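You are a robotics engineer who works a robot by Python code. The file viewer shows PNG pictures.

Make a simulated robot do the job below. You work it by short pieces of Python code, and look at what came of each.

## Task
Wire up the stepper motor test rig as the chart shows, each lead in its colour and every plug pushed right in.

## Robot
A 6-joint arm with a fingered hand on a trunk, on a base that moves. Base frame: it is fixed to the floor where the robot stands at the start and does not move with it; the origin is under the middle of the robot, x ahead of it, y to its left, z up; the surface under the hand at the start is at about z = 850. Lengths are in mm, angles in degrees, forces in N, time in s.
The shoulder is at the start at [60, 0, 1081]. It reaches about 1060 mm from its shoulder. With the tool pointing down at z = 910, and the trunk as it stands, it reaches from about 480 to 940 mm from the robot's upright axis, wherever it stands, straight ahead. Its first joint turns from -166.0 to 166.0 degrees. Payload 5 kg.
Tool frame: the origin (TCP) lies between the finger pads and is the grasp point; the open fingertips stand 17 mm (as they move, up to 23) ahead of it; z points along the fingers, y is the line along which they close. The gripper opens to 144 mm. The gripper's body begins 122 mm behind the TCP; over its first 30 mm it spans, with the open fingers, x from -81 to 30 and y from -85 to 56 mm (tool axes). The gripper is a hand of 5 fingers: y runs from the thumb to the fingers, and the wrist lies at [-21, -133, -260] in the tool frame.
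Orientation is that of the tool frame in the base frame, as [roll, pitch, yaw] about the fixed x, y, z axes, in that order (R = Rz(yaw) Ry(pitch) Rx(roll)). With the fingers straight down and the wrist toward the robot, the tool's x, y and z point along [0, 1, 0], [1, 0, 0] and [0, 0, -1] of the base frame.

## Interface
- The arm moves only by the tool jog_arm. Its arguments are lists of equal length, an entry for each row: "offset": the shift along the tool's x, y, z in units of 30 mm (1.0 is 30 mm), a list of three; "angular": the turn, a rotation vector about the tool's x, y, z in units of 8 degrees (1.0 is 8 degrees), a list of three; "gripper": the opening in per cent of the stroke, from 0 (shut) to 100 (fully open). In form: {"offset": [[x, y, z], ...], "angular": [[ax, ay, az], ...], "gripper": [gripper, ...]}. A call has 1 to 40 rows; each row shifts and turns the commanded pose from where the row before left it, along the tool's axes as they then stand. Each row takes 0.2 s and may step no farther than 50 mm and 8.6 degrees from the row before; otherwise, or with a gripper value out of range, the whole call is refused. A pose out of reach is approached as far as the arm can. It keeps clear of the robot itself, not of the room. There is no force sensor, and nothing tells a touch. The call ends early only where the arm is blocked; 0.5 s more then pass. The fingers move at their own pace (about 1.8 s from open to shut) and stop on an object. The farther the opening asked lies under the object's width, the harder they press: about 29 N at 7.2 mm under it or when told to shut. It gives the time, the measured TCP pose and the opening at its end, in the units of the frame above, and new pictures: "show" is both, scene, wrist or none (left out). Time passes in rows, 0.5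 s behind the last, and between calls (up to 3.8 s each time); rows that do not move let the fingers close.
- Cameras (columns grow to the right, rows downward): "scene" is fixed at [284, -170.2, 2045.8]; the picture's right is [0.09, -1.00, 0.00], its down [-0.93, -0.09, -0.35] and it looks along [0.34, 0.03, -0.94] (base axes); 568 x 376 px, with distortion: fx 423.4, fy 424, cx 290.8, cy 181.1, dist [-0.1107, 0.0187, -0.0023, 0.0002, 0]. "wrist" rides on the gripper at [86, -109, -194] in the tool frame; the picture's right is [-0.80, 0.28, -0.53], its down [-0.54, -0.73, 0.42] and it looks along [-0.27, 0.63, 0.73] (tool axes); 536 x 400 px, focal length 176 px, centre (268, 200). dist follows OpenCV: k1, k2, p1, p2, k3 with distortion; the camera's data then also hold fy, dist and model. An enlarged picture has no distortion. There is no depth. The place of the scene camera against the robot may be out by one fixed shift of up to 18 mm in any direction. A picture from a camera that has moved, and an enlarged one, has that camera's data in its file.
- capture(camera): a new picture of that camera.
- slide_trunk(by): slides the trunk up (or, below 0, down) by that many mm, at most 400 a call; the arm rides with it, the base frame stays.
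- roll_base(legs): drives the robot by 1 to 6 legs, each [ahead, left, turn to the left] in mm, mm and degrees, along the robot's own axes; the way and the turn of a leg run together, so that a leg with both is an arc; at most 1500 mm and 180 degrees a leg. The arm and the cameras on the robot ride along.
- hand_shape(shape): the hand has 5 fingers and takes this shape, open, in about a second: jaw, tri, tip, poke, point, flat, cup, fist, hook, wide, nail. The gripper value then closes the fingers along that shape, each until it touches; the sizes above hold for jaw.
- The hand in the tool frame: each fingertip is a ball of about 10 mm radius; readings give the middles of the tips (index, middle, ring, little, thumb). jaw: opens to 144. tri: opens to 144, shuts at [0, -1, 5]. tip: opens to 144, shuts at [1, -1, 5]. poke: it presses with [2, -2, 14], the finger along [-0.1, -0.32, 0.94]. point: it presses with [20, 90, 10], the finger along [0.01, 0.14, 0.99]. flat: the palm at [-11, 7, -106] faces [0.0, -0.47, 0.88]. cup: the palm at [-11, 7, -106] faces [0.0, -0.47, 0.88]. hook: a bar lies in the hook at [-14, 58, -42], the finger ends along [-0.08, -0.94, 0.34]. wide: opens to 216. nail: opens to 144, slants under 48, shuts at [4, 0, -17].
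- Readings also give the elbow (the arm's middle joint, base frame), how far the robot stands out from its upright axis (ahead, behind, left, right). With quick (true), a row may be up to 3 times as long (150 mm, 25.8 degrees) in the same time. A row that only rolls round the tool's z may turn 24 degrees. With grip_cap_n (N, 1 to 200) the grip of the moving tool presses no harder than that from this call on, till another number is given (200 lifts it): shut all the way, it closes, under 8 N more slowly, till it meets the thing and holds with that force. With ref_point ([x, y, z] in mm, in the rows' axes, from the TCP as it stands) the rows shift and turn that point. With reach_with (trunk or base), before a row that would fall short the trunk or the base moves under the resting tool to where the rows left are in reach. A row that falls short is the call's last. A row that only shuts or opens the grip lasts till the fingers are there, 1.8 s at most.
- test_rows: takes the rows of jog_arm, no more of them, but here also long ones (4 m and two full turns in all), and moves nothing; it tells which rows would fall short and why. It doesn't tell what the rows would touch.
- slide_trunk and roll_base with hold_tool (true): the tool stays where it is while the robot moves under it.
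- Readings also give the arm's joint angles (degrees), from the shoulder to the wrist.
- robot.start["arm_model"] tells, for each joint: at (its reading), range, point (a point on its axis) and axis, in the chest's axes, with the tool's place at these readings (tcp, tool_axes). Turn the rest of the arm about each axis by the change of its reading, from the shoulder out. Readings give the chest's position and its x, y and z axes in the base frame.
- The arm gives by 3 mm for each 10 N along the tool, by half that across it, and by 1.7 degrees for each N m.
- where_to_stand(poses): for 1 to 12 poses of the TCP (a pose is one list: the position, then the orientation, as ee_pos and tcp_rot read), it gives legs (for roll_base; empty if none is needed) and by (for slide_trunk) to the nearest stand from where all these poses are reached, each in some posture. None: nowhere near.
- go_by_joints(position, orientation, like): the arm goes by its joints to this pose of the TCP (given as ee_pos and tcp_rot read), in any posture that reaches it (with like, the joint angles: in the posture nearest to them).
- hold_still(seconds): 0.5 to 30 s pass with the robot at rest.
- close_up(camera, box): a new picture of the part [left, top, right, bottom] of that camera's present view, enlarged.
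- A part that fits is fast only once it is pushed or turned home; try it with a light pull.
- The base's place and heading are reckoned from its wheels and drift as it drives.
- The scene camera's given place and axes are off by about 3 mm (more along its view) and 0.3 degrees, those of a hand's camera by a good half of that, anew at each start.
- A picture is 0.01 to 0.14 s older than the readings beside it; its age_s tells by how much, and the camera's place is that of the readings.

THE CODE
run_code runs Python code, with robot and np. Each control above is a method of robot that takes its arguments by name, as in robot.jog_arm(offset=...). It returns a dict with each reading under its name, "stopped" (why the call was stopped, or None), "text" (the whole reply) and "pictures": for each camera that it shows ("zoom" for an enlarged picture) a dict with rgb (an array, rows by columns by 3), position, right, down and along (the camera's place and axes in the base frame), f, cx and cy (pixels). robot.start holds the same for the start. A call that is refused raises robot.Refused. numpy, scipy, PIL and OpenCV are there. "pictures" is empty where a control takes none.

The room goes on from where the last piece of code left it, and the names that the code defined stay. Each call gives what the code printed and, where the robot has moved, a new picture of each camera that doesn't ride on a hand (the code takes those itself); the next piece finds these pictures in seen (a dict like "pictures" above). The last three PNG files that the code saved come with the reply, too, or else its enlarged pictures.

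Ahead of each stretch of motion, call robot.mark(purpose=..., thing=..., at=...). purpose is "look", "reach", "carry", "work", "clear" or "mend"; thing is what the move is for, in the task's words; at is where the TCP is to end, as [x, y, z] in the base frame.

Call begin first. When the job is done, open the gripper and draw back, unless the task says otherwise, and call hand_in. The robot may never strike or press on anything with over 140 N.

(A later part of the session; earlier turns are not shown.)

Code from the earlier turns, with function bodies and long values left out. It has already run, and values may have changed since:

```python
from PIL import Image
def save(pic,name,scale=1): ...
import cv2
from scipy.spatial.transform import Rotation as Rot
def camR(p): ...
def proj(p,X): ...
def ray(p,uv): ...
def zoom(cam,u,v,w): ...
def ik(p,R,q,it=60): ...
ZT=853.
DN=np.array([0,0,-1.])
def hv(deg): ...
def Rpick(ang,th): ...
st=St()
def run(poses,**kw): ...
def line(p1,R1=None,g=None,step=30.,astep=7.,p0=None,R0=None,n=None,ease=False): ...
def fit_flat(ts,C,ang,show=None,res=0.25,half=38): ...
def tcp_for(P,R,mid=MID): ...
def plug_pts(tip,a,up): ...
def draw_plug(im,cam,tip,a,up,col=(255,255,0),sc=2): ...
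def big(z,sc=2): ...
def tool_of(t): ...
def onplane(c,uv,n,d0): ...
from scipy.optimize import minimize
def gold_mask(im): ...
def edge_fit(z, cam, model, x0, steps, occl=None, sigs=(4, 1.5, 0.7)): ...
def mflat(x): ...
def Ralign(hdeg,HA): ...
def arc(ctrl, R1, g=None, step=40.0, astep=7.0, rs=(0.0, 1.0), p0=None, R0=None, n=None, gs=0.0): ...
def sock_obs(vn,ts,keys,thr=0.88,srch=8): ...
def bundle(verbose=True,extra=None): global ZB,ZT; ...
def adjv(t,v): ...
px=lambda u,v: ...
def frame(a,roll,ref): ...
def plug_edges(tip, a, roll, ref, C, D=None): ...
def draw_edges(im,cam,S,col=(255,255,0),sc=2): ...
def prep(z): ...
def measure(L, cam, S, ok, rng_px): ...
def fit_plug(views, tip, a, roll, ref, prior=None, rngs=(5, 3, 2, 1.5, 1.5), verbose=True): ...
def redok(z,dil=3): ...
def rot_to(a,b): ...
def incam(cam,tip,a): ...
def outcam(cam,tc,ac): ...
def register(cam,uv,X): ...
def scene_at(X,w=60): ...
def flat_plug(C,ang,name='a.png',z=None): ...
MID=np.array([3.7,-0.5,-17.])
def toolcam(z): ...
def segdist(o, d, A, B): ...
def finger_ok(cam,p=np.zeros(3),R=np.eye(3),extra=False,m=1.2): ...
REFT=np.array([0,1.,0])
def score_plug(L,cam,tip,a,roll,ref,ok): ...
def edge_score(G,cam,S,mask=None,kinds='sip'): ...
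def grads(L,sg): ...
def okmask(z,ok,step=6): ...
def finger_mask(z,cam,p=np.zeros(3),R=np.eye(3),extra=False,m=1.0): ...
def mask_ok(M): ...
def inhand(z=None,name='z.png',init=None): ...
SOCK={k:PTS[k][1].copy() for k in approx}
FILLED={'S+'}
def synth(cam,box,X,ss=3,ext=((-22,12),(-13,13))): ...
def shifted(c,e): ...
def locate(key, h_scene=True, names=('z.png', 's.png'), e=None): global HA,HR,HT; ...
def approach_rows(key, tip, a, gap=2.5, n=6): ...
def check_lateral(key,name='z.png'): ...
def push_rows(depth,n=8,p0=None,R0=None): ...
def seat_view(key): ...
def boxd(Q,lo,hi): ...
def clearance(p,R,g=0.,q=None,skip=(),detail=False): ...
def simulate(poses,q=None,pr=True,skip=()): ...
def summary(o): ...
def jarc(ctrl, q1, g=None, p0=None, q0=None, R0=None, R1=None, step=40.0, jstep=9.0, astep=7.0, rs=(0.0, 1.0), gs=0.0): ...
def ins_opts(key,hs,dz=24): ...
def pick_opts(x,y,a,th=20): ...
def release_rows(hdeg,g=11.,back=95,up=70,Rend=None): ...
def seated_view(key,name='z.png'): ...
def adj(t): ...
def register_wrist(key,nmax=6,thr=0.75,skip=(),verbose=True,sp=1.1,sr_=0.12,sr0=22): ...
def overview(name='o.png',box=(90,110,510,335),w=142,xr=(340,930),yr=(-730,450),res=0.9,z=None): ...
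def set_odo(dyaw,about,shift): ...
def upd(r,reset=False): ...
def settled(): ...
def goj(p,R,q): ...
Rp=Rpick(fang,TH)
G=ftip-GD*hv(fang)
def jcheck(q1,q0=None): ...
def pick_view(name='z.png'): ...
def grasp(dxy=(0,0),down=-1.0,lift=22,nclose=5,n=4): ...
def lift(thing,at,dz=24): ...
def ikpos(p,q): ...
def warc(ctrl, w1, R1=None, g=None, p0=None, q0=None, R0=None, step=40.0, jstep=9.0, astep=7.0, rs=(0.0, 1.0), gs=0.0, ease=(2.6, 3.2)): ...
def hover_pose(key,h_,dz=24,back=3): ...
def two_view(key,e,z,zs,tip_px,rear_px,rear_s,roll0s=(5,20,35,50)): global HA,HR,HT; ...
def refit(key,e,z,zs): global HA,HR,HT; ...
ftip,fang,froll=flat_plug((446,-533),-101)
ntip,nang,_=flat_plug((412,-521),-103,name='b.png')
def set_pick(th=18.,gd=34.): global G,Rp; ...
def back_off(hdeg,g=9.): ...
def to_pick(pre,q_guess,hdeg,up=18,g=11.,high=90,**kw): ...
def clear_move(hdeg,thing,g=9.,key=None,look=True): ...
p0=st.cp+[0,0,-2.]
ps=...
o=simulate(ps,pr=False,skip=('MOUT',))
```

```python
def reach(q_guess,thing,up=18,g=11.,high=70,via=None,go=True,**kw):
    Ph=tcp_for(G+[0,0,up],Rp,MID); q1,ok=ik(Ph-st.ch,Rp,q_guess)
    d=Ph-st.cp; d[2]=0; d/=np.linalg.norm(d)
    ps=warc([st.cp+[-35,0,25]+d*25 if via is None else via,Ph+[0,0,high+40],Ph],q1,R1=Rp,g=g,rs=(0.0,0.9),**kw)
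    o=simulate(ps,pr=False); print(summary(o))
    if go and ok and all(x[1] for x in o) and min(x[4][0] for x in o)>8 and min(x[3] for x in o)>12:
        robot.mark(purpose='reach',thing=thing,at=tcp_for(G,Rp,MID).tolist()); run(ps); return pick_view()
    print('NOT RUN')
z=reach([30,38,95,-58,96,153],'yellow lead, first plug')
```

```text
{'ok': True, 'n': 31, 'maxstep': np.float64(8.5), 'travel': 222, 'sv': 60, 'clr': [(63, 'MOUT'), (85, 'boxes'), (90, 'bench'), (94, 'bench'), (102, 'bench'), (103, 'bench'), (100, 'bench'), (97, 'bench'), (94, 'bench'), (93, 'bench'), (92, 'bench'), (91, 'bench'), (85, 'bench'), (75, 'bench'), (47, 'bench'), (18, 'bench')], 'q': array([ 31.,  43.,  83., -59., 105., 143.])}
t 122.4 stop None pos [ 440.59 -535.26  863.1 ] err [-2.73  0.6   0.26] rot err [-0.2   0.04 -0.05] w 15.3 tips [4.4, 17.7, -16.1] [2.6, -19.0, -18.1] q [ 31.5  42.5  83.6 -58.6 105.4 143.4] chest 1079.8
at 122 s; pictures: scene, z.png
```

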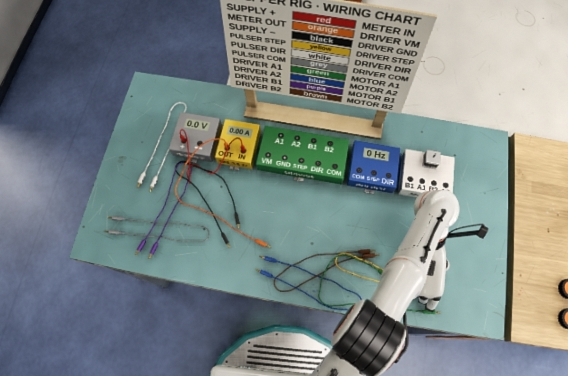

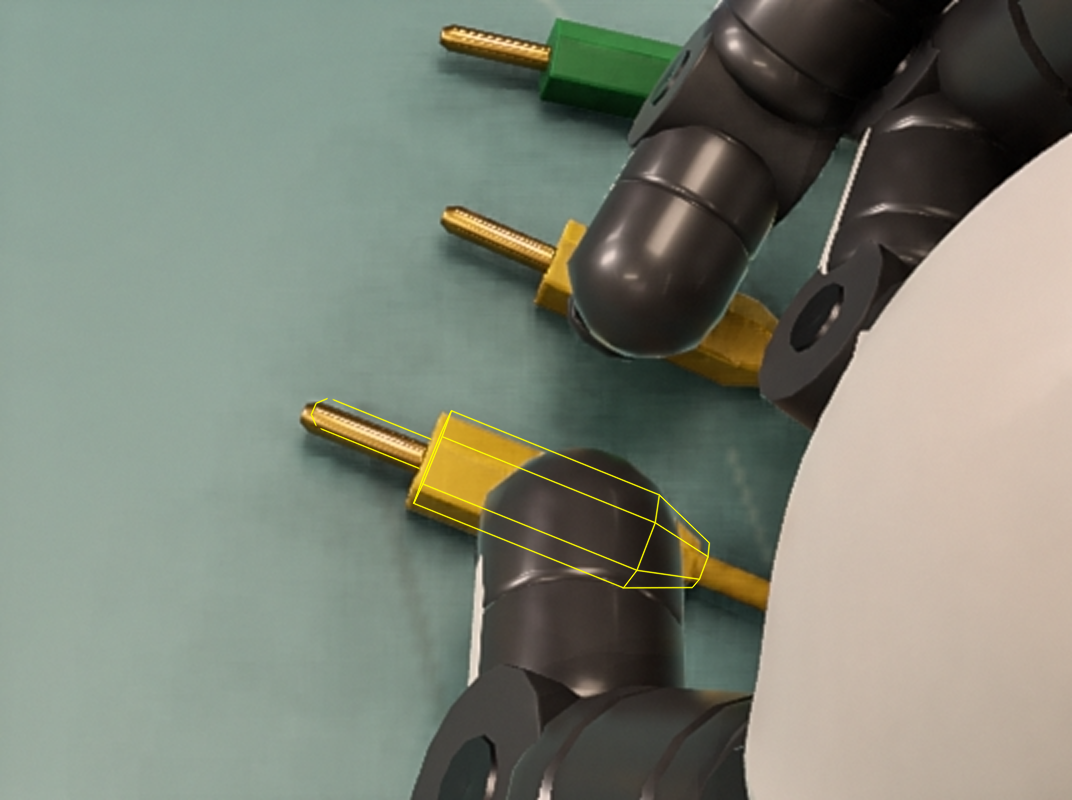

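```python
def cmdcam(z):
    t=toolcam(z); R=camR(t)@st.cR.T; t['position']=st.cp+st.cR@t['position']; t['right'],t['down'],t['along']=R; return t
def hover_fix(z,name='z0.png',rng_=6):
    c=cmdcam(z); L=prep(z); G1=grads(L,1.0); a=hv(fang); b=np.cross(-DN,a); ct=toolcam(z)
    M=np.ones(z['rgb'].shape[:2],np.uint8); f=np.array(st.r['fingertips'])
    for A,B,r in ((f[4]+[0,1.5,0],f[4]+[0,-33,-16],12.5),(f[0],f[0]+[0,22,-10],10.5)):
        for t in np.linspace(0,1,20):
            X=A+(B-A)*t; uv=proj(ct,X); cv2.circle(M,(int(uv[0]),int(uv[1])),int(r*ct['f']/((X-ct['position'])@camR(ct)[2])),0,-1)
    M=M.astype(np.float32); fn=lambda x:-edge_score(G1,c,plug_edges(ftip+a*x[0]+b*x[1],a,0,-DN,c['position']),M,'sp')
    g=[(i,j) for i in np.arange(-rng_,rng_+.1,.5) for j in np.arange(-rng_,rng_+.1,.5)]; x=np.array(g[int(np.argmin([fn(x) for x in g]))])
    x=minimize(fn,x,method='Nelder-Mead',options=dict(initial_simplex=x+np.array([[0,0],[.3,0],[0,.3]]),xatol=.05)).x
    d=a*x[0]+b*x[1]; print('plug seen off by',d)
    im=big(z); draw_edges(im,c,plug_edges(ftip+d,a,0,-DN,c['position'])); Image.fromarray(im).save(name)
    return d
def grasp(d,away=0.,down=-1.0,nclose=5,hpush=7.5):
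    # away: how far the plug is to be nudged along the tool's y before the pinch
    yv=Rp[:,1]; P=tcp_for(G+d,Rp,MID); ps=[]
    if away:
        s=np.sign(away); gap=5.7; far=abs(away)+gap
        ps+=[(P+[0,0,z_]+yv*s*y_,Rp,st.g) for z_,y_ in ((13,0),(9,0),(hpush,2),(hpush,far*.4),(hpush,far*.75),(hpush-1,far),(3,far-1.5),(down,far-3))]
        p=ps[-1][0]
    else:
        p=P+[0,0,down]; ps+=line(p,Rp,n=4,ease=True)
    run(ps+[(p,Rp,st.g)]+[(p,Rp,0.)]*nclose,grip_cap_n=5)
    save(zoom('wrist',262,232,100),'z1.png',2)
d=hover_fix(z)
grasp(d,away=-15)
lift('yellow lead, first plug',SOCK['PSTEP']+[0,0,30])
HT,HA,HR=inhand()
```

```text
plug seen off by [ 3.38 -0.38  0.  ]
t 126.4 stop None pos [ 462.4  -539.19  842.9 ] err [-1.56  0.93 -0.94] rot err [-0.2   0.04 -0.05] w 6.3 tips [5.2, 10.7, -16.6] [3.0, -14.7, -19.4] q [ 30.8  47.1  78.6 -58.6 106.2 143.3] chest 1079.8
t 127.4 stop None pos [ 462.3  -538.39  866.1 ] err [-1.66  1.73 -1.74] rot err [-0.12 -0.07 -0.12] w 6.0 tips [5.2, 10.7, -16.6] [3.1, -13.8, -18.6] q [ 30.7  45.1  78.5 -59.8 108.9 141.1] chest 1079.8
in hand: score 2581 tip [35.78 -0.65 -1.7 ] a [0.966, 0.003, 0.259] theta 15.0 roll 30.4 grip at 32.0
at 127 s; pictures: scene, z0.png, z1.png, z.png
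```

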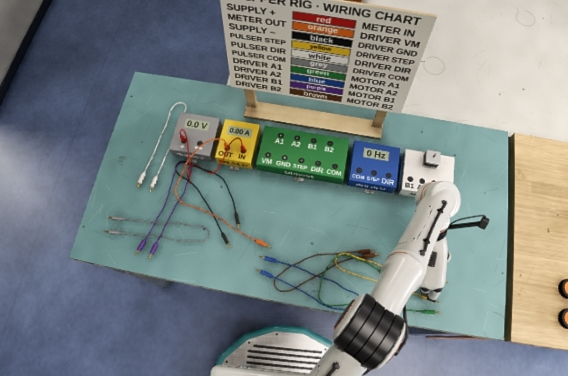

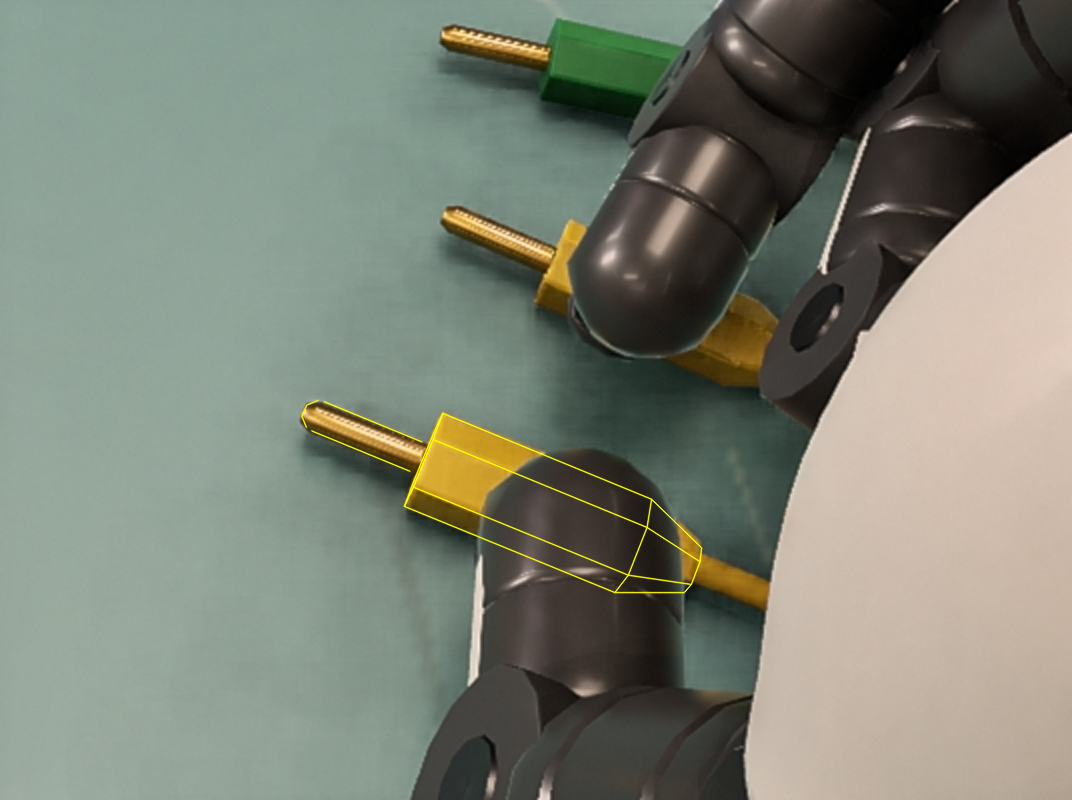

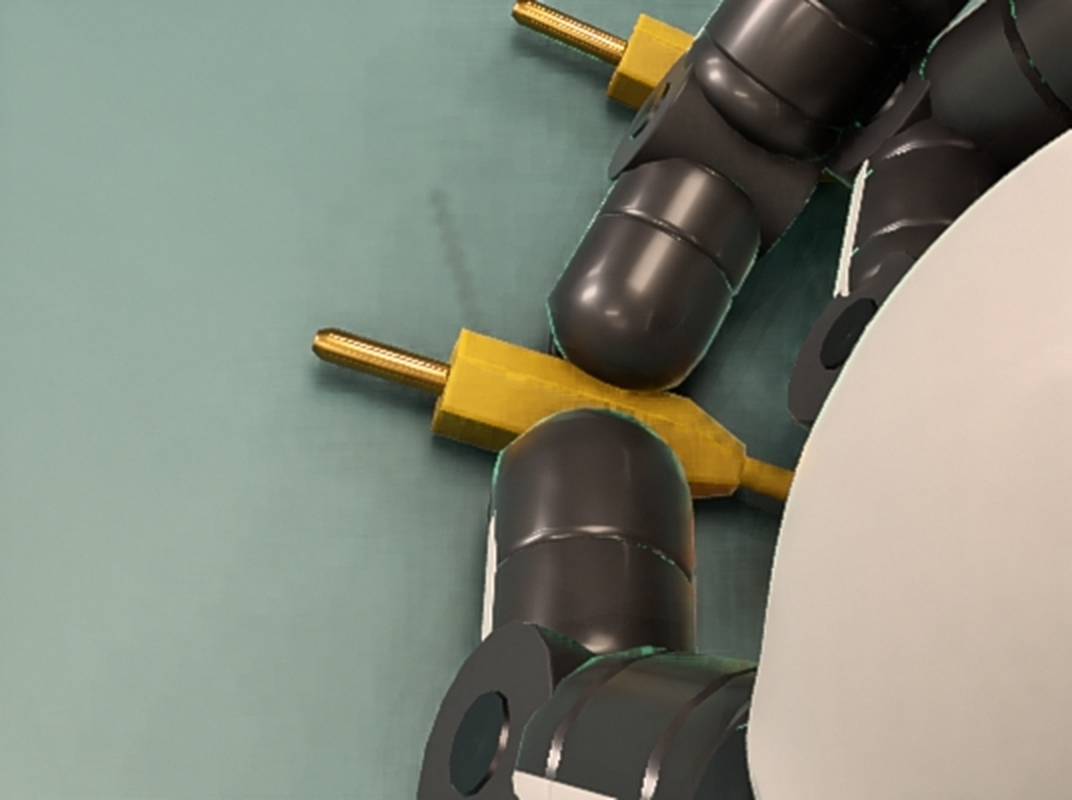

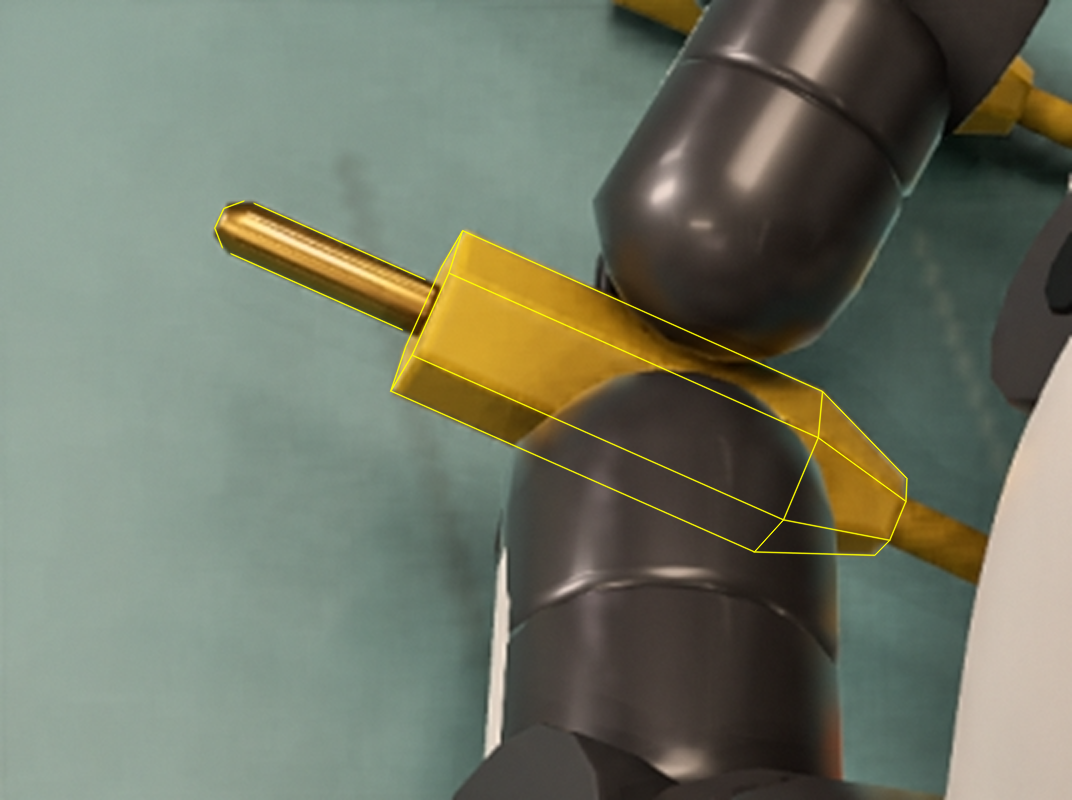

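```python
def carry(key,h_,q_guess,ctrl=None,dz=24,go=True,cap=15,**kw):
    Pi,Ri=hover_pose(key,h_,dz=dz); qi,ok=ik(Pi-st.ch,Ri,q_guess); h=hv(h_)
    c=ctrl(Pi,h) if ctrl else [st.cp+[20,0,90],Pi-h*110+[0,0,45]]
    kw.setdefault('rs',(0.03,0.92))
    ps=warc(c+[Pi],qi,R1=Ri,**kw); o=simulate(ps,pr=False); print(summary(o))
    print('pin low point',round(min((p+R@HT)[2] for p,R,g in ps)),'seated:',clearance(Pi+h*3+[0,0,-dz-17],Ri,9,detail=True),np.round(ik(Pi+[0,0,-dz-17]-st.ch,Ri,qi)[0]))
    if go and ok and all(x[1] for x in o) and min(x[4][0] for x in o)>6 and min(x[3] for x in o)>12:
        run(ps,grip_cap_n=cap); save(robot.capture(camera='wrist')['pictures']['wrist'],'w.png',2); return True
    print('NOT RUN'); return False
if carry('PSTEP',15,[40,55,70,50,100,125]): LW,LB=locate('PSTEP')
```

```text
{'ok': True, 'n': 20, 'maxstep': np.float64(7.6), 'travel': 115, 'sv': 63, 'clr': [(36, 'bench'), (69, 'bench'), (88, 'bench'), (100, 'bench'), (106, 'bench'), (110, 'bench'), (112, 'boxes'), (94, 'boxes'), (70, 'boxes'), (52, 'boxes')], 'q': array([ 39.,  49.,  80.,  49., 100., 119.])}
pin low point 894 seated: {'bench': (np.float64(17.5), 24), 'boxes': (np.float64(6.7), 6)} [ 39.  53.  80.  49.  99. 116.]
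t 131.9 stop None pos [ 759.6  -346.76  958.1 ] err [ 0.08  0.75 -1.02] rot err [ 0.23 -0.04 -0.13] w 2.1 tips [5.7, 11.3, -16.3] [3.6, -12.4, -18.1] q [ 38.8  49.1  80.9  48.7 100.2 119.1] chest 1079.8
register [('PSTEP', 0.89), ('PCOM', 0.82), ('PDIR', 0.91), ('mB1', 0.97), ('COM', 0.95), ('mA1', 0.96)] e [-0.39 -0.08  0.58 -0.09  0.02 -0.02] sd [0.3  0.16 0.33] max res 0.13
in hand: score 2323 tip [35.59 -0.42 -0.38] a [0.963, 0.013, 0.27] theta 15.7 roll 31.3 grip at 32.2
wrist only: tip-socket [-2.44  1.12 23.9 ] axis [-0.003, 0.018, -1.0]
scene: depth shift 0.8 score 555 median 125
both: tip-socket [-1.62  1.91 24.01] axis [0.004, 0.024, -1.0] tool [35.21  0.12  0.56]
true tool - commanded [-0.63  1.08  0.05] [0.43 0.23 0.02]
at 132 s; pictures: scene, w.png, z.png, s.png
```

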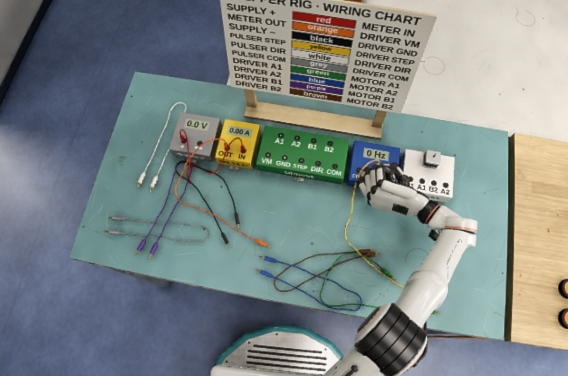

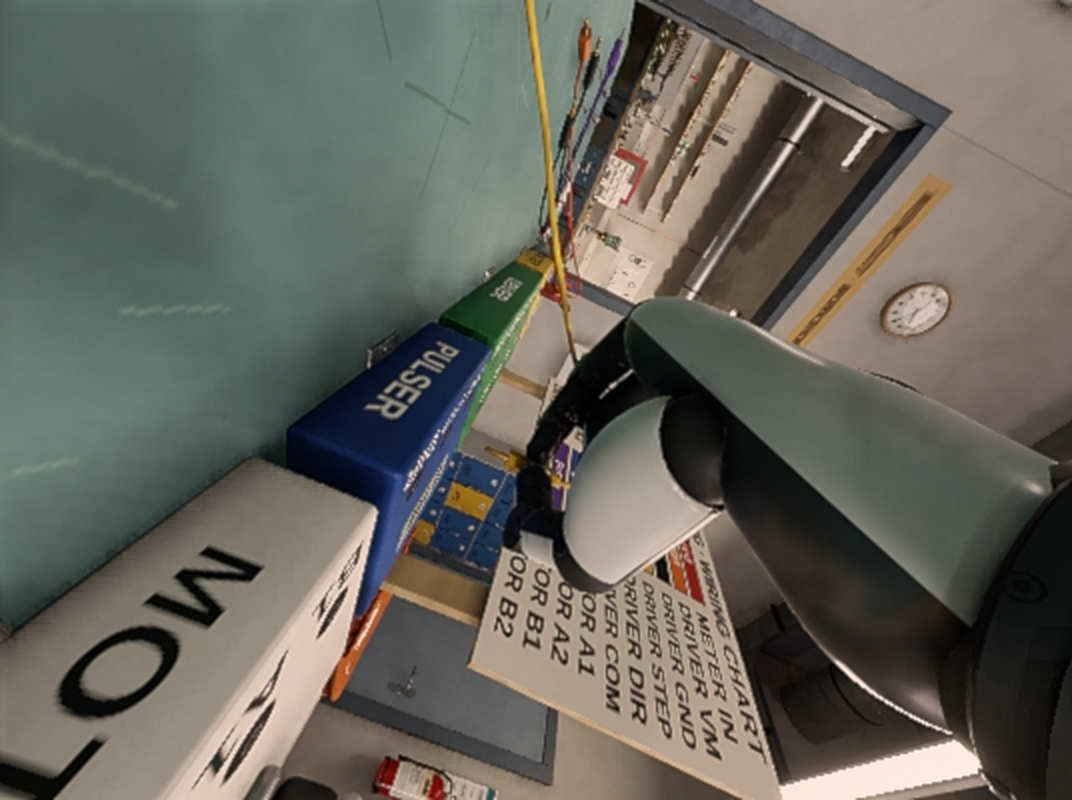

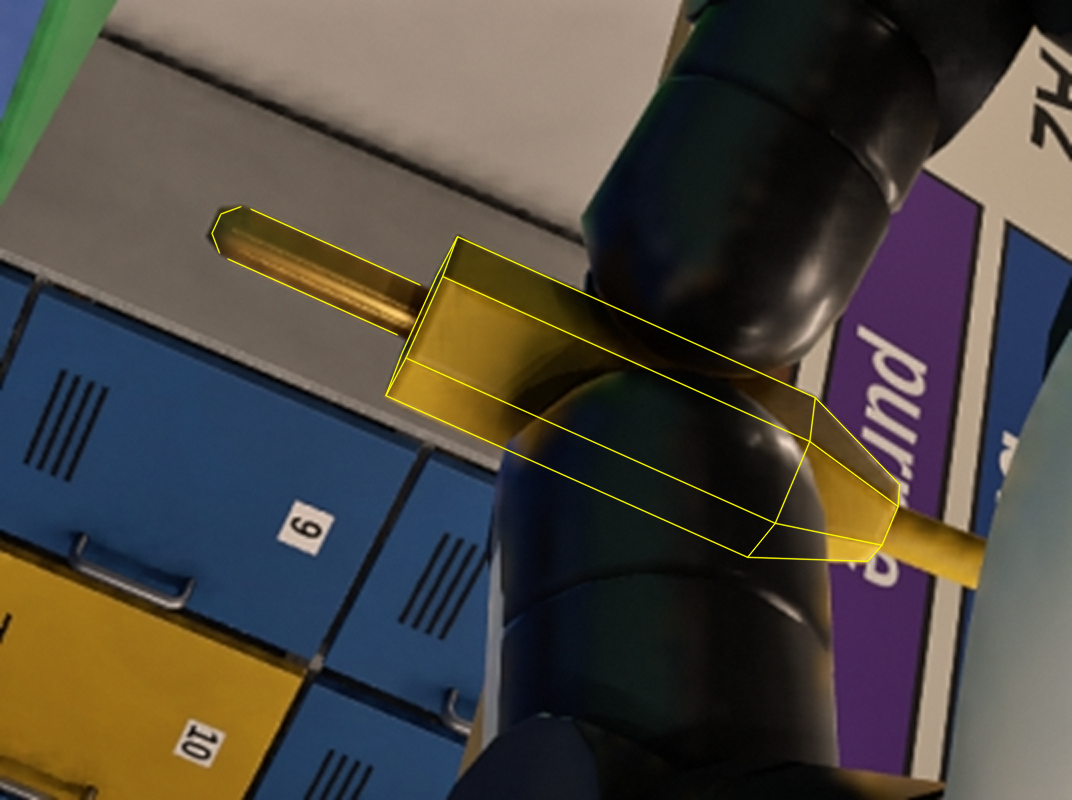

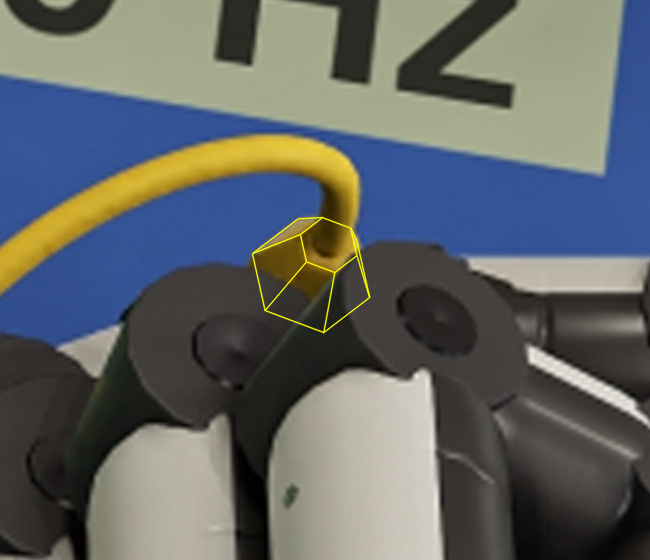

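```python
GROOVE=np.array([4.2,-1.0,-7.9])
def rear_shift(z0,z1):
    ct=toolcam(z0); u,v=proj(ct,HT-HA*50).astype(int); a=prep(z0); b=prep(z1); r=22; s=40
    H,W=a.shape[:2]; M=np.zeros((H,W),np.uint8)
    pts=proj(ct,np.array([p for e in plug_edges(HT,HA,HR,REFT,ct['position']) for p in e[:2]]+[HT-HA*55])); cv2.fillConvexPoly(M,cv2.convexHull(pts.astype(np.int32)),1)
    M=cv2.dilate(M,np.ones((7,7),np.uint8)).astype(np.float32)*finger_mask(z0,ct,m=3)
    Gd=grads(b,1.0); Mk=finger_mask(z1,ct,m=2); n=np.cross(HA,ray(ct,(u,v))); n/=np.linalg.norm(n); best=None
    for da in np.arange(-3,8.1,0.25):
        for dn_ in np.arange(-4,4.1,0.5):
            t=HT-HA*da+n*dn_; S=[e for e in plug_edges(t,HA,HR,REFT,ct['position']) if (t-e[0])@HA>43 and (t-e[1])@HA>43]
            sc=edge_score(Gd,ct,S,Mk)
            if best is None or sc>best[0]: best=(sc,da,dn_)
    return best[1],best[2]
def insert(key,L,thing,h_,pull=True,over=6.5):
    z0=zoom('wrist',260,234,60); ps=approach_rows(key,*L,n=6); p1,R1,_=ps[-1]
    robot.mark(purpose='work',thing=thing,at=(p1+[0,0,-19]).tolist())
    ps=ps+[(p1+[0,0,-d],R1,0.) for d in (2,4.5,7,9)]
    o=simulate(ps,pr=False); assert all(x[1] for x in o),summary(o)
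    r=run(ps); zr=st.p[2]; settled(); ez=(zr+st.p[2])/2-st.cp[2]-(st.pw[2]-(ps[0][0][2]*0+st.cp0z))
    z1=zoom('wrist',260,234,60); da,dn_=rear_shift(z0,z1); got=9-2.5-ez-da
    print('hand lag',round(ez,1),'plug shift',da,dn_,'-> pin in by',round(got,1))
    im=big(z1); ct=toolcam(z1); draw_edges(im,ct,plug_edges(HT,HA,HR,REFT,ct['position'])); Image.fromarray(im).save('z1.png')
    if got<2.8 or r['stopped']: print('NOT IN'); seat_view(key); return False
    return press(key,p1,R1,h_,pull,over)
def press(key,p1,R1,h_,pull=True,over=6.5):
    h=hv(h_); D=2.5+16+over; d0=p1[2]-st.cp[2]
    ps=[(p1+[0,0,-(d0+(D-d0)*t)]+(st.lean-h*0.9)*min(1,t*1.3),R1,0.) for t in (.2,.42,.64,.84,1,1)]
    r=run(ps,grip_cap_n=25); save(zoom('wrist',255,232,60),'z2.png',2)
    if pull:
        run(line(st.cp+[0,0,8.5]+h*0.3,n=4),grip_cap_n=4)
    seat_view(key); return True
st.cp0z=st.cp[2]
insert('PSTEP',LB,'yellow plug into PULSER STEP',15)
```

```text
t 134.5 stop None pos [ 760.91 -349.45  928.9 ] err [-0.35 -0.87  0.39] rot err [-0.06 -0.26 -0.2 ] w 1.8 tips [5.7, 11.3, -16.3] [2.9, -14.0, -17.2] q [ 38.6  51.6  80.3  49.2  98.2 117.2] chest 1079.8
settled [ 760.73 -347.93  929.49] err [-0.53  0.65  0.98] rot err [ 0.08 -0.23 -0.01]
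hand lag 0.6 plug shift 7.5 0.0 -> pin in by -1.6
NOT IN
at 135 s; pictures: scene, z1.png, s.png, z.png
```

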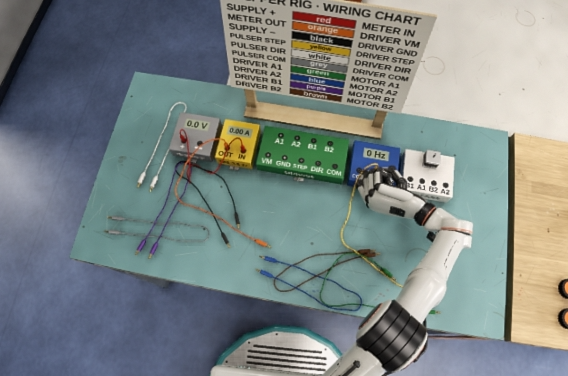

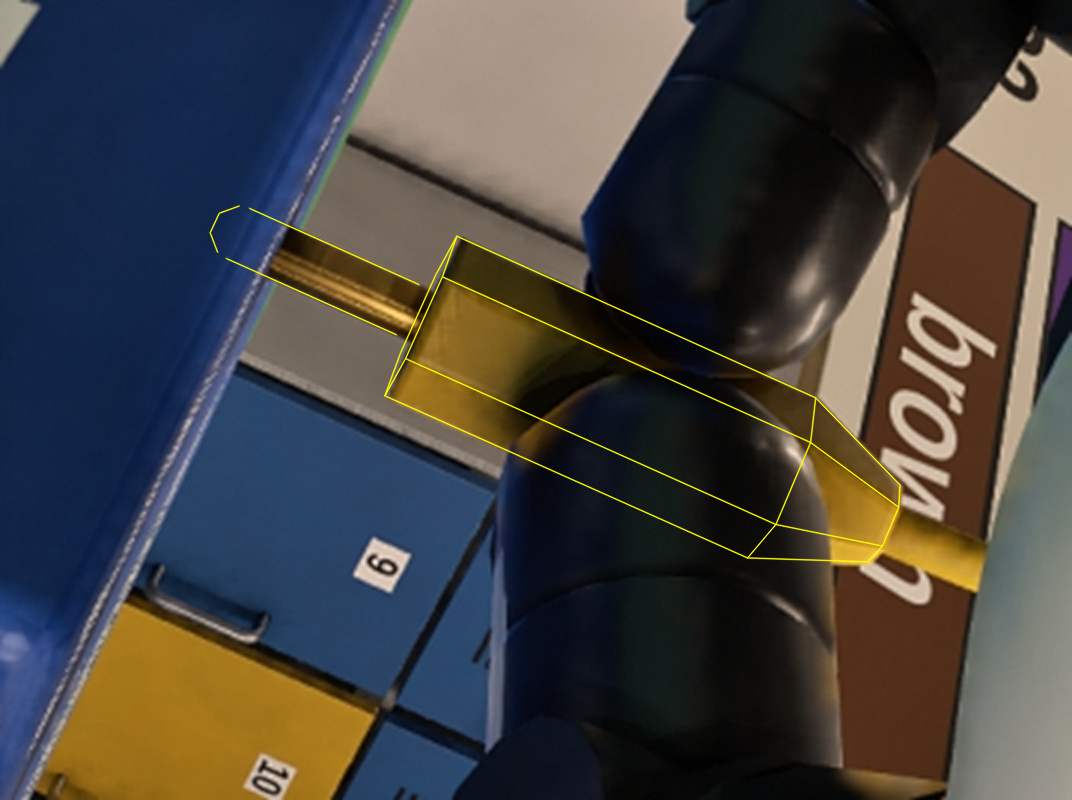

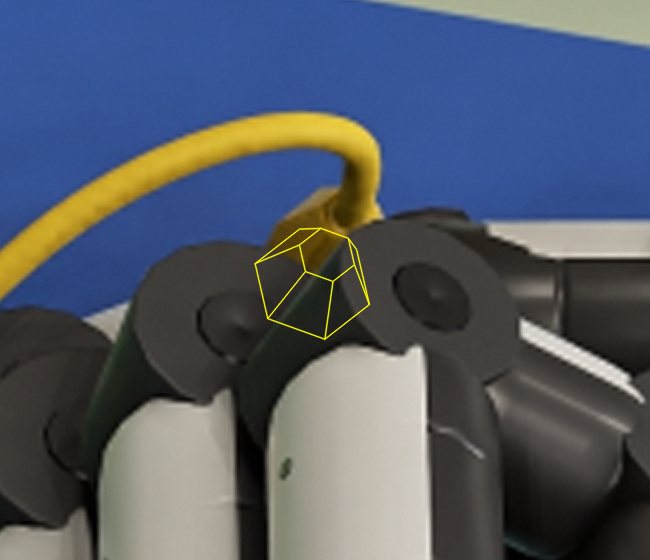

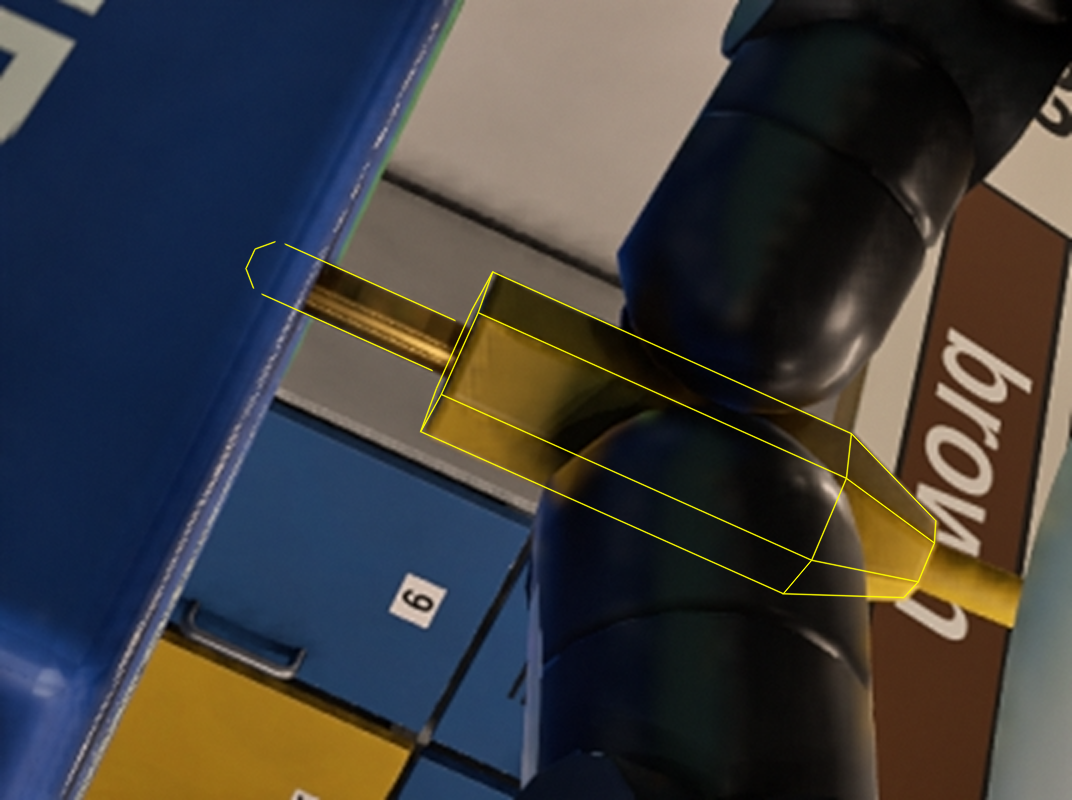

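```python
def rear_shift(z0,z1):
    ct=toolcam(z0); a=prep(z0); b=prep(z1); H,W=a.shape[:2]; M=np.zeros((H,W),np.uint8)
    pts=proj(ct,np.array([p for e in plug_edges(HT,HA,HR,REFT,ct['position']) if e[2]!='p' for p in e[:2]])); cv2.fillConvexPoly(M,cv2.convexHull(pts.astype(np.int32)),1)
    M=cv2.erode(M,np.ones((3,3),np.uint8)).astype(np.float32)*finger_mask(z0,ct,m=3); v,u=np.nonzero(M>0.5); v,u=v[::5],u[::5]
    c0=HT-HA*34; n=np.cross(HA,ray(ct,proj(ct,c0))); n/=np.linalg.norm(n); best=None
    for da in np.arange(-2,8.1,0.25):
        for dn_ in np.arange(-4,4.1,0.25):
            d=np.round(proj(ct,c0-HA*da+n*dn_)-proj(ct,c0)).astype(int)
            e=np.minimum(np.linalg.norm((b[np.clip(v+d[1],0,H-1),np.clip(u+d[0],0,W-1)]-a[v,u])*[.6,1,1],axis=1),18).mean()
            if best is None or e<best[0]: best=(e,da,dn_)
    return best[1],best[2]
p1=st.cp+[0,0,9]
press('PSTEP',p1,st.cR.copy(),15)
```

```text
t 135.9 stop None pos [ 761.4  -347.65  915.6 ] err [1.01 1.16 3.09] rot err [ 0.08 -0.32 -0.22] w 0.1 tips [5.1, 10.7, -14.6] [1.7, -12.3, -16.9] q [ 38.7  53.1  79.8  49.4  98.1 116.2] chest 1079.8
t 137.2 stop None pos [ 760.5  -347.85  917.  ] err [-0.17  0.88 -4.01] rot err [-0.03  0.07 -0.02] w 0.1 tips [5.6, 11.4, -14.7] [2.7, -13.4, -16.3] q [ 38.7  52.6  80.   49.1  98.2 116.6] chest 1079.7
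at 137 s; pictures: scene, z2.png, s.png, z.png
```

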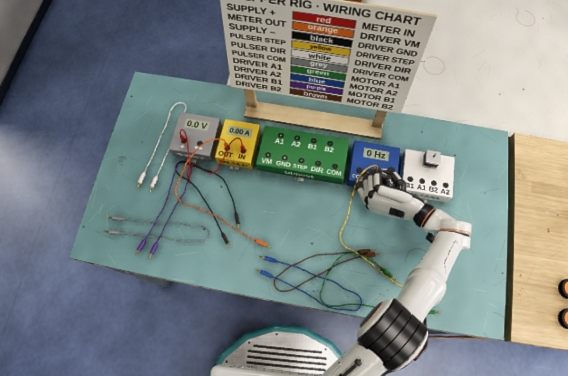

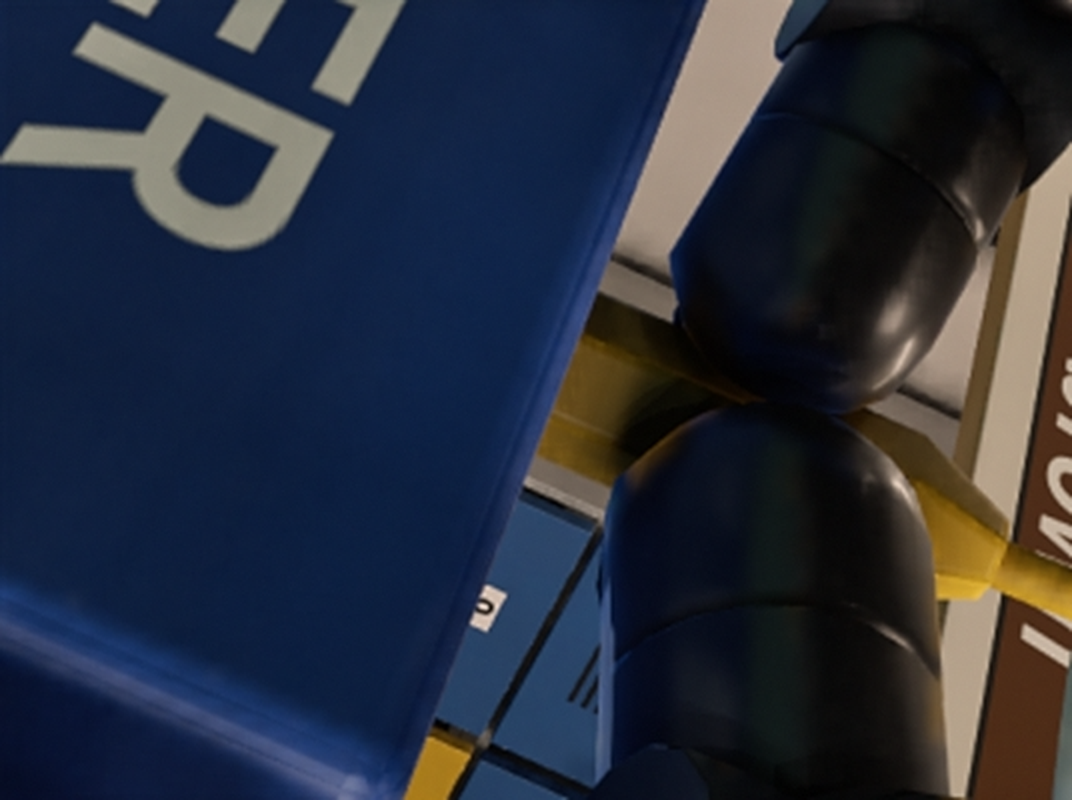

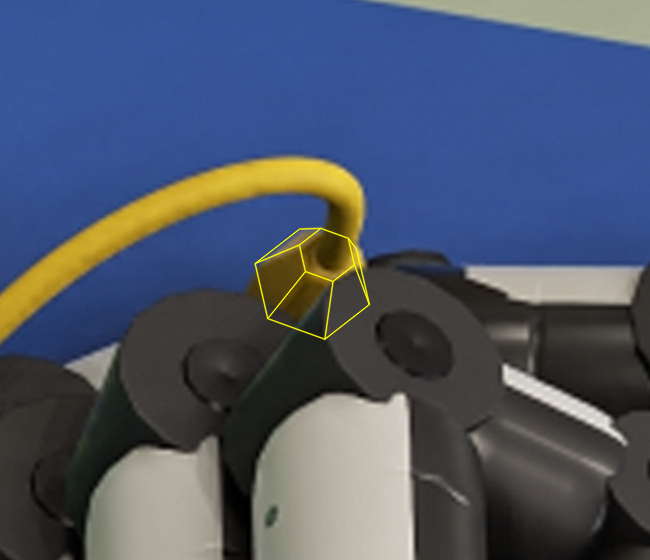

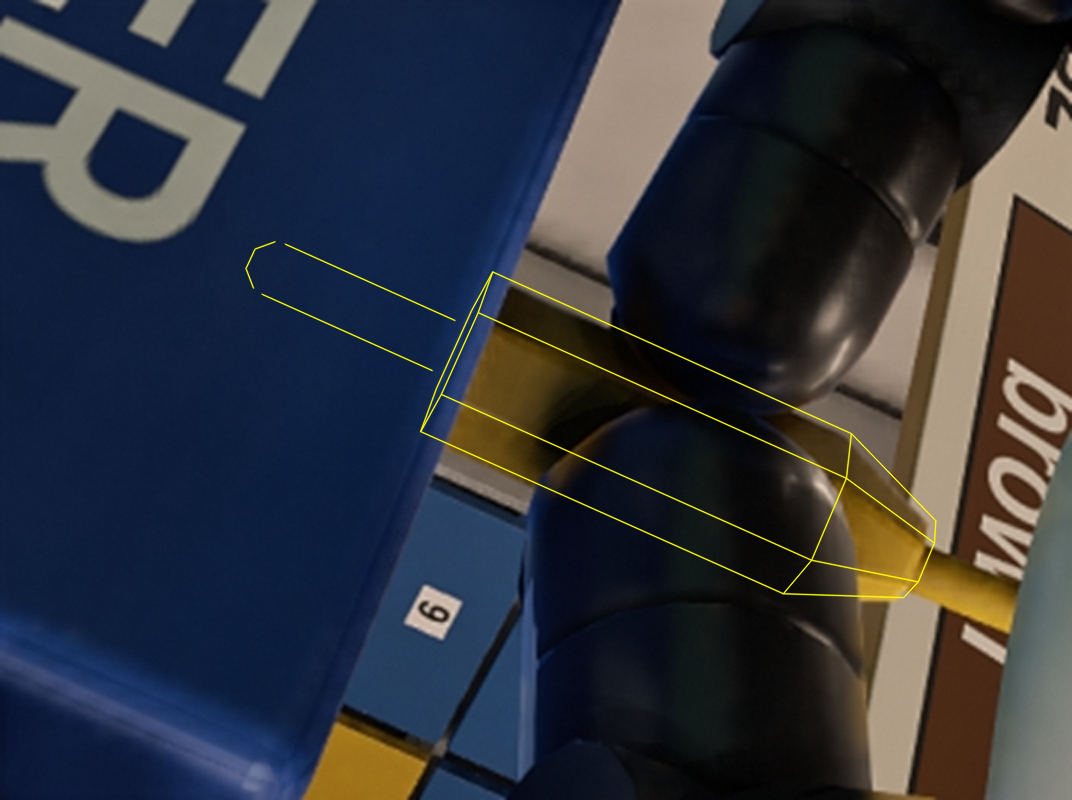

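```python
FILLED.add('PSTEP')
clear_move(15,'yellow plug in PULSER STEP',key='PSTEP')
save(scene_at([480,-340,855],90),'s.png',2)
```

```text
t 139.0 stop None pos [ 700.65 -363.84  956.3 ] err [-2.07  0.42 -0.71] rot err [-0.07 -0.06 -0.21] w 13.8 tips [3.7, 16.6, -16.3] [3.2, -17.9, -18.1] q [ 43.4  44.   89.7  44.4 102.1 113.1] chest 1079.8
at 139 s; pictures: scene, z.png, w.png, s.png
```

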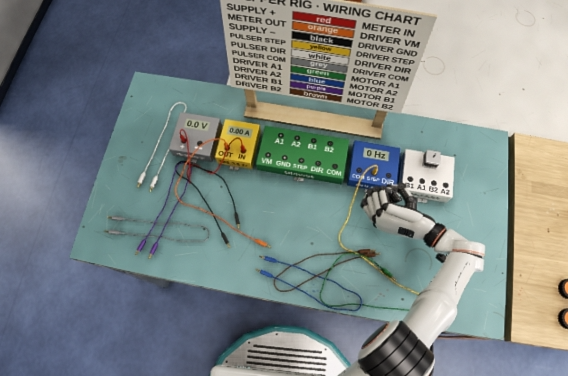

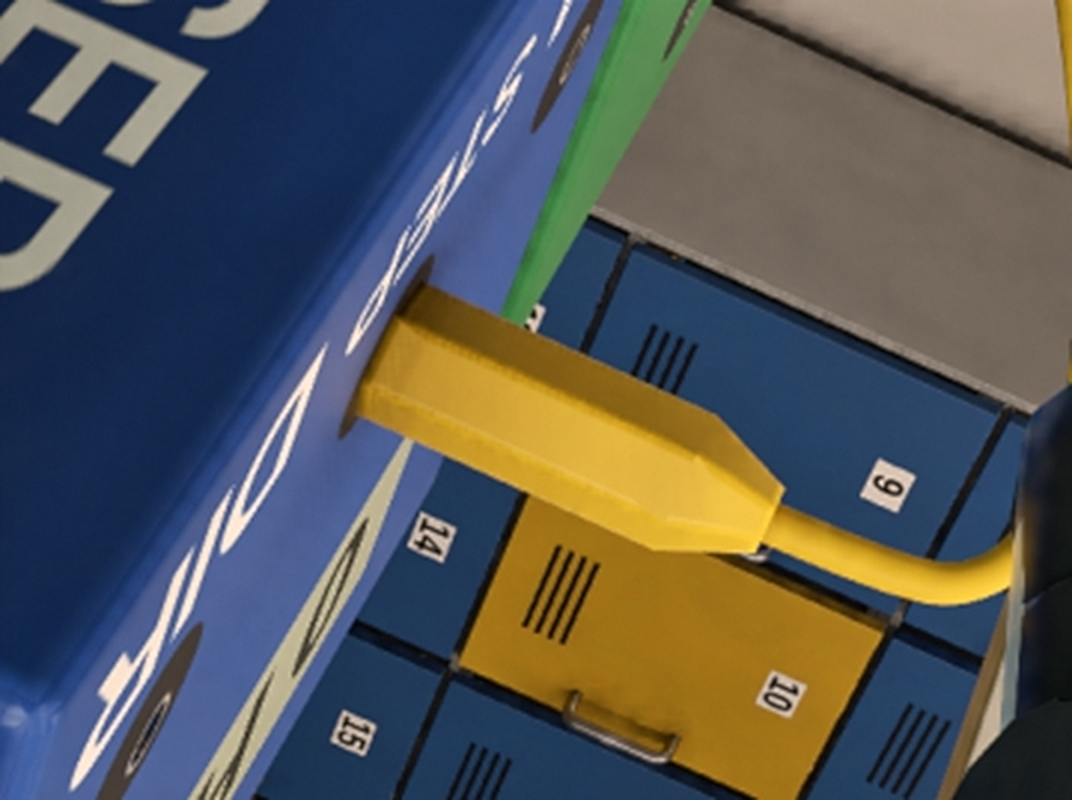

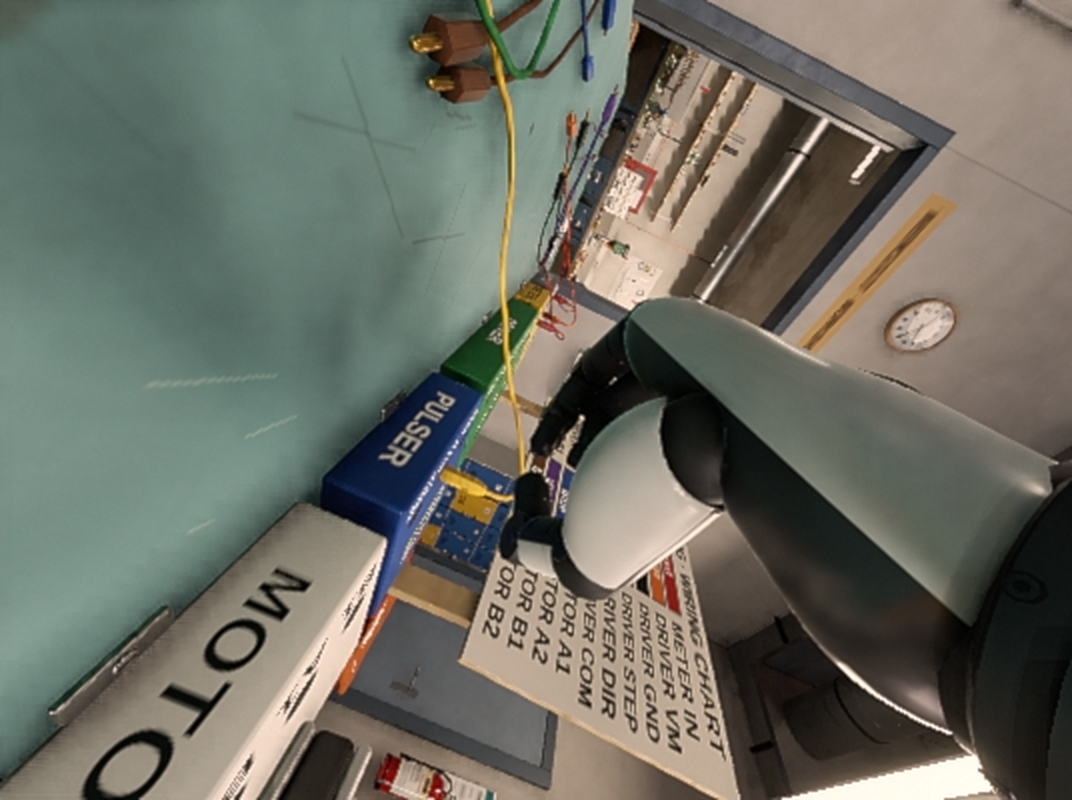

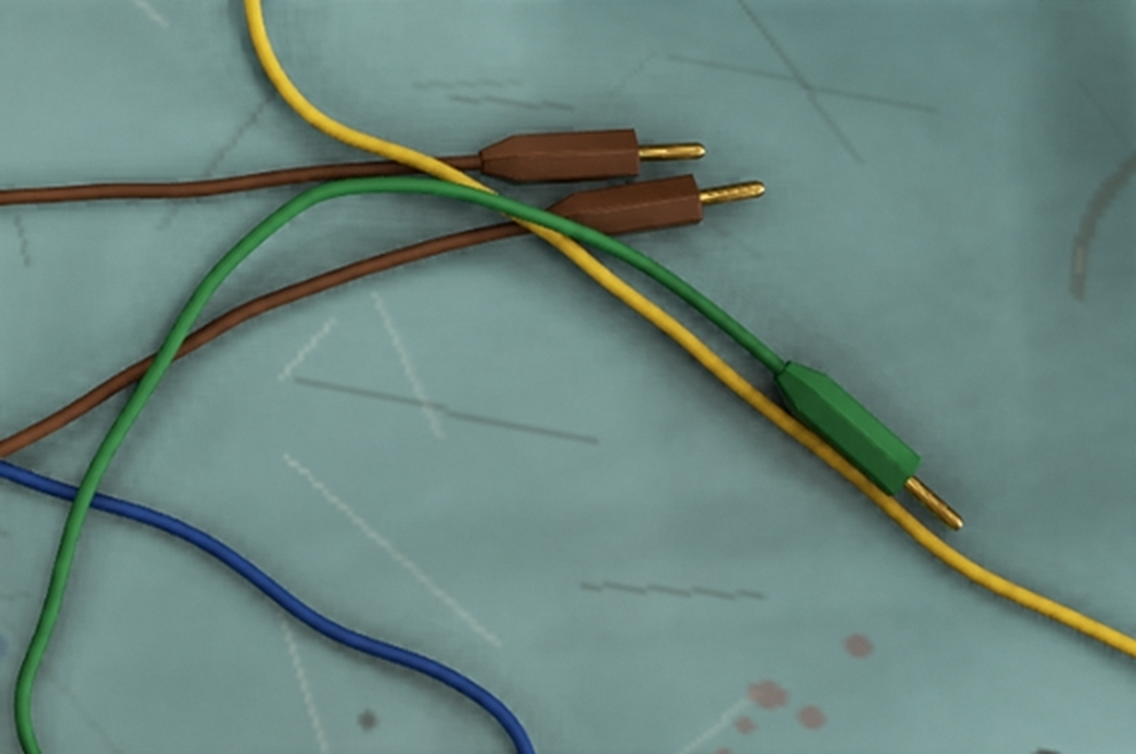

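```python
import inspect
overview()
```

```text
at 139 s; pictures: o.png
```

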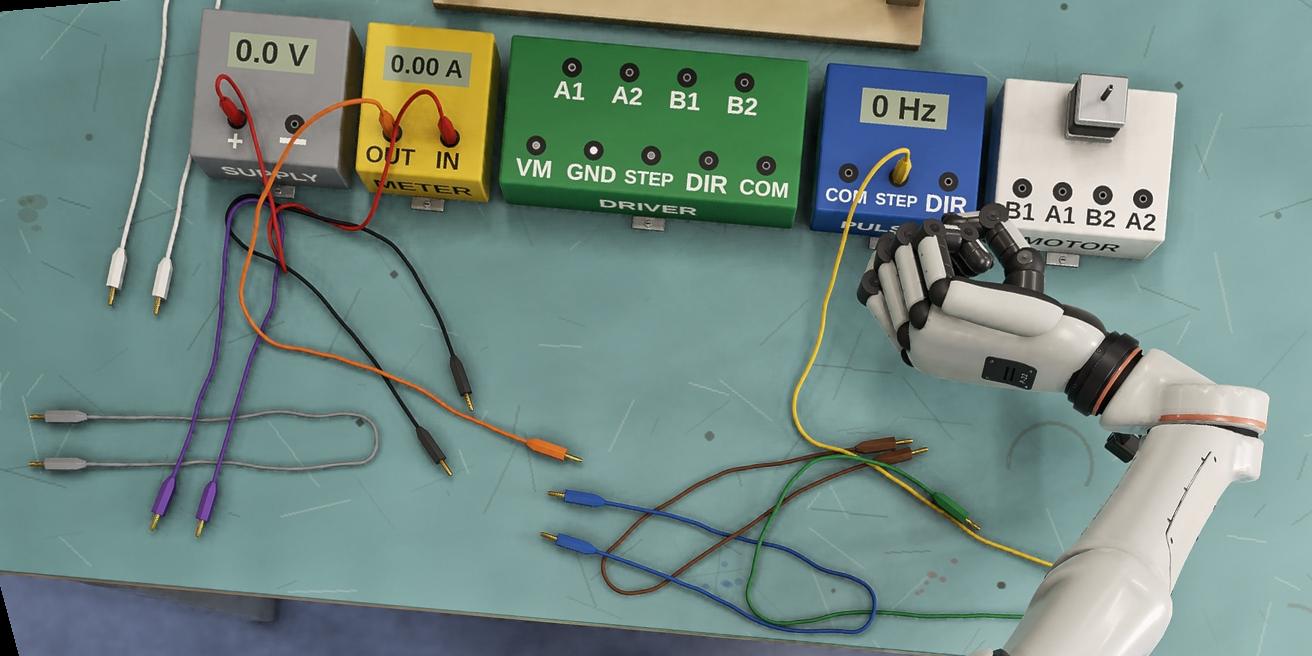

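```python
ftip,fang,froll=flat_plug((470,-400),-128); set_pick()
print(G,fang)
print(st.q,st.cp)
Ph=tcp_for(G+[0,0,18],Rp,MID)
print(ik(Ph-st.ch,Rp,[30,38,95,-58,96,153]))
reach([30,38,95,-58,96,153],'green lead',go=False)
```

```text
tip [ 451.14 -427.78  856.46] ang -126.2 roll 7.8
[ 471.23 -400.35  862.16] -126.22112732751623
[ 43.4  44.   89.7  44.4 102.1 113.1] [ 702.72 -364.27  957.01]
(array([ 23.82,  43.66,  81.7 , -45.33, 116.41, 161.38]), True)
{'ok': True, 'n': 18, 'maxstep': np.float64(7.1), 'travel': 94, 'sv': 66, 'clr': [(58, 'boxes'), (89, 'boxes'), (111, 'bench'), (110, 'bench'), (107, 'bench'), (100, 'bench'), (87, 'bench'), (66, 'bench'), (29, 'bench')], 'q': array([ 24.,  44.,  82., -45., 116., 161.])}
NOT RUN
at 139 s; pictures: a.png
```

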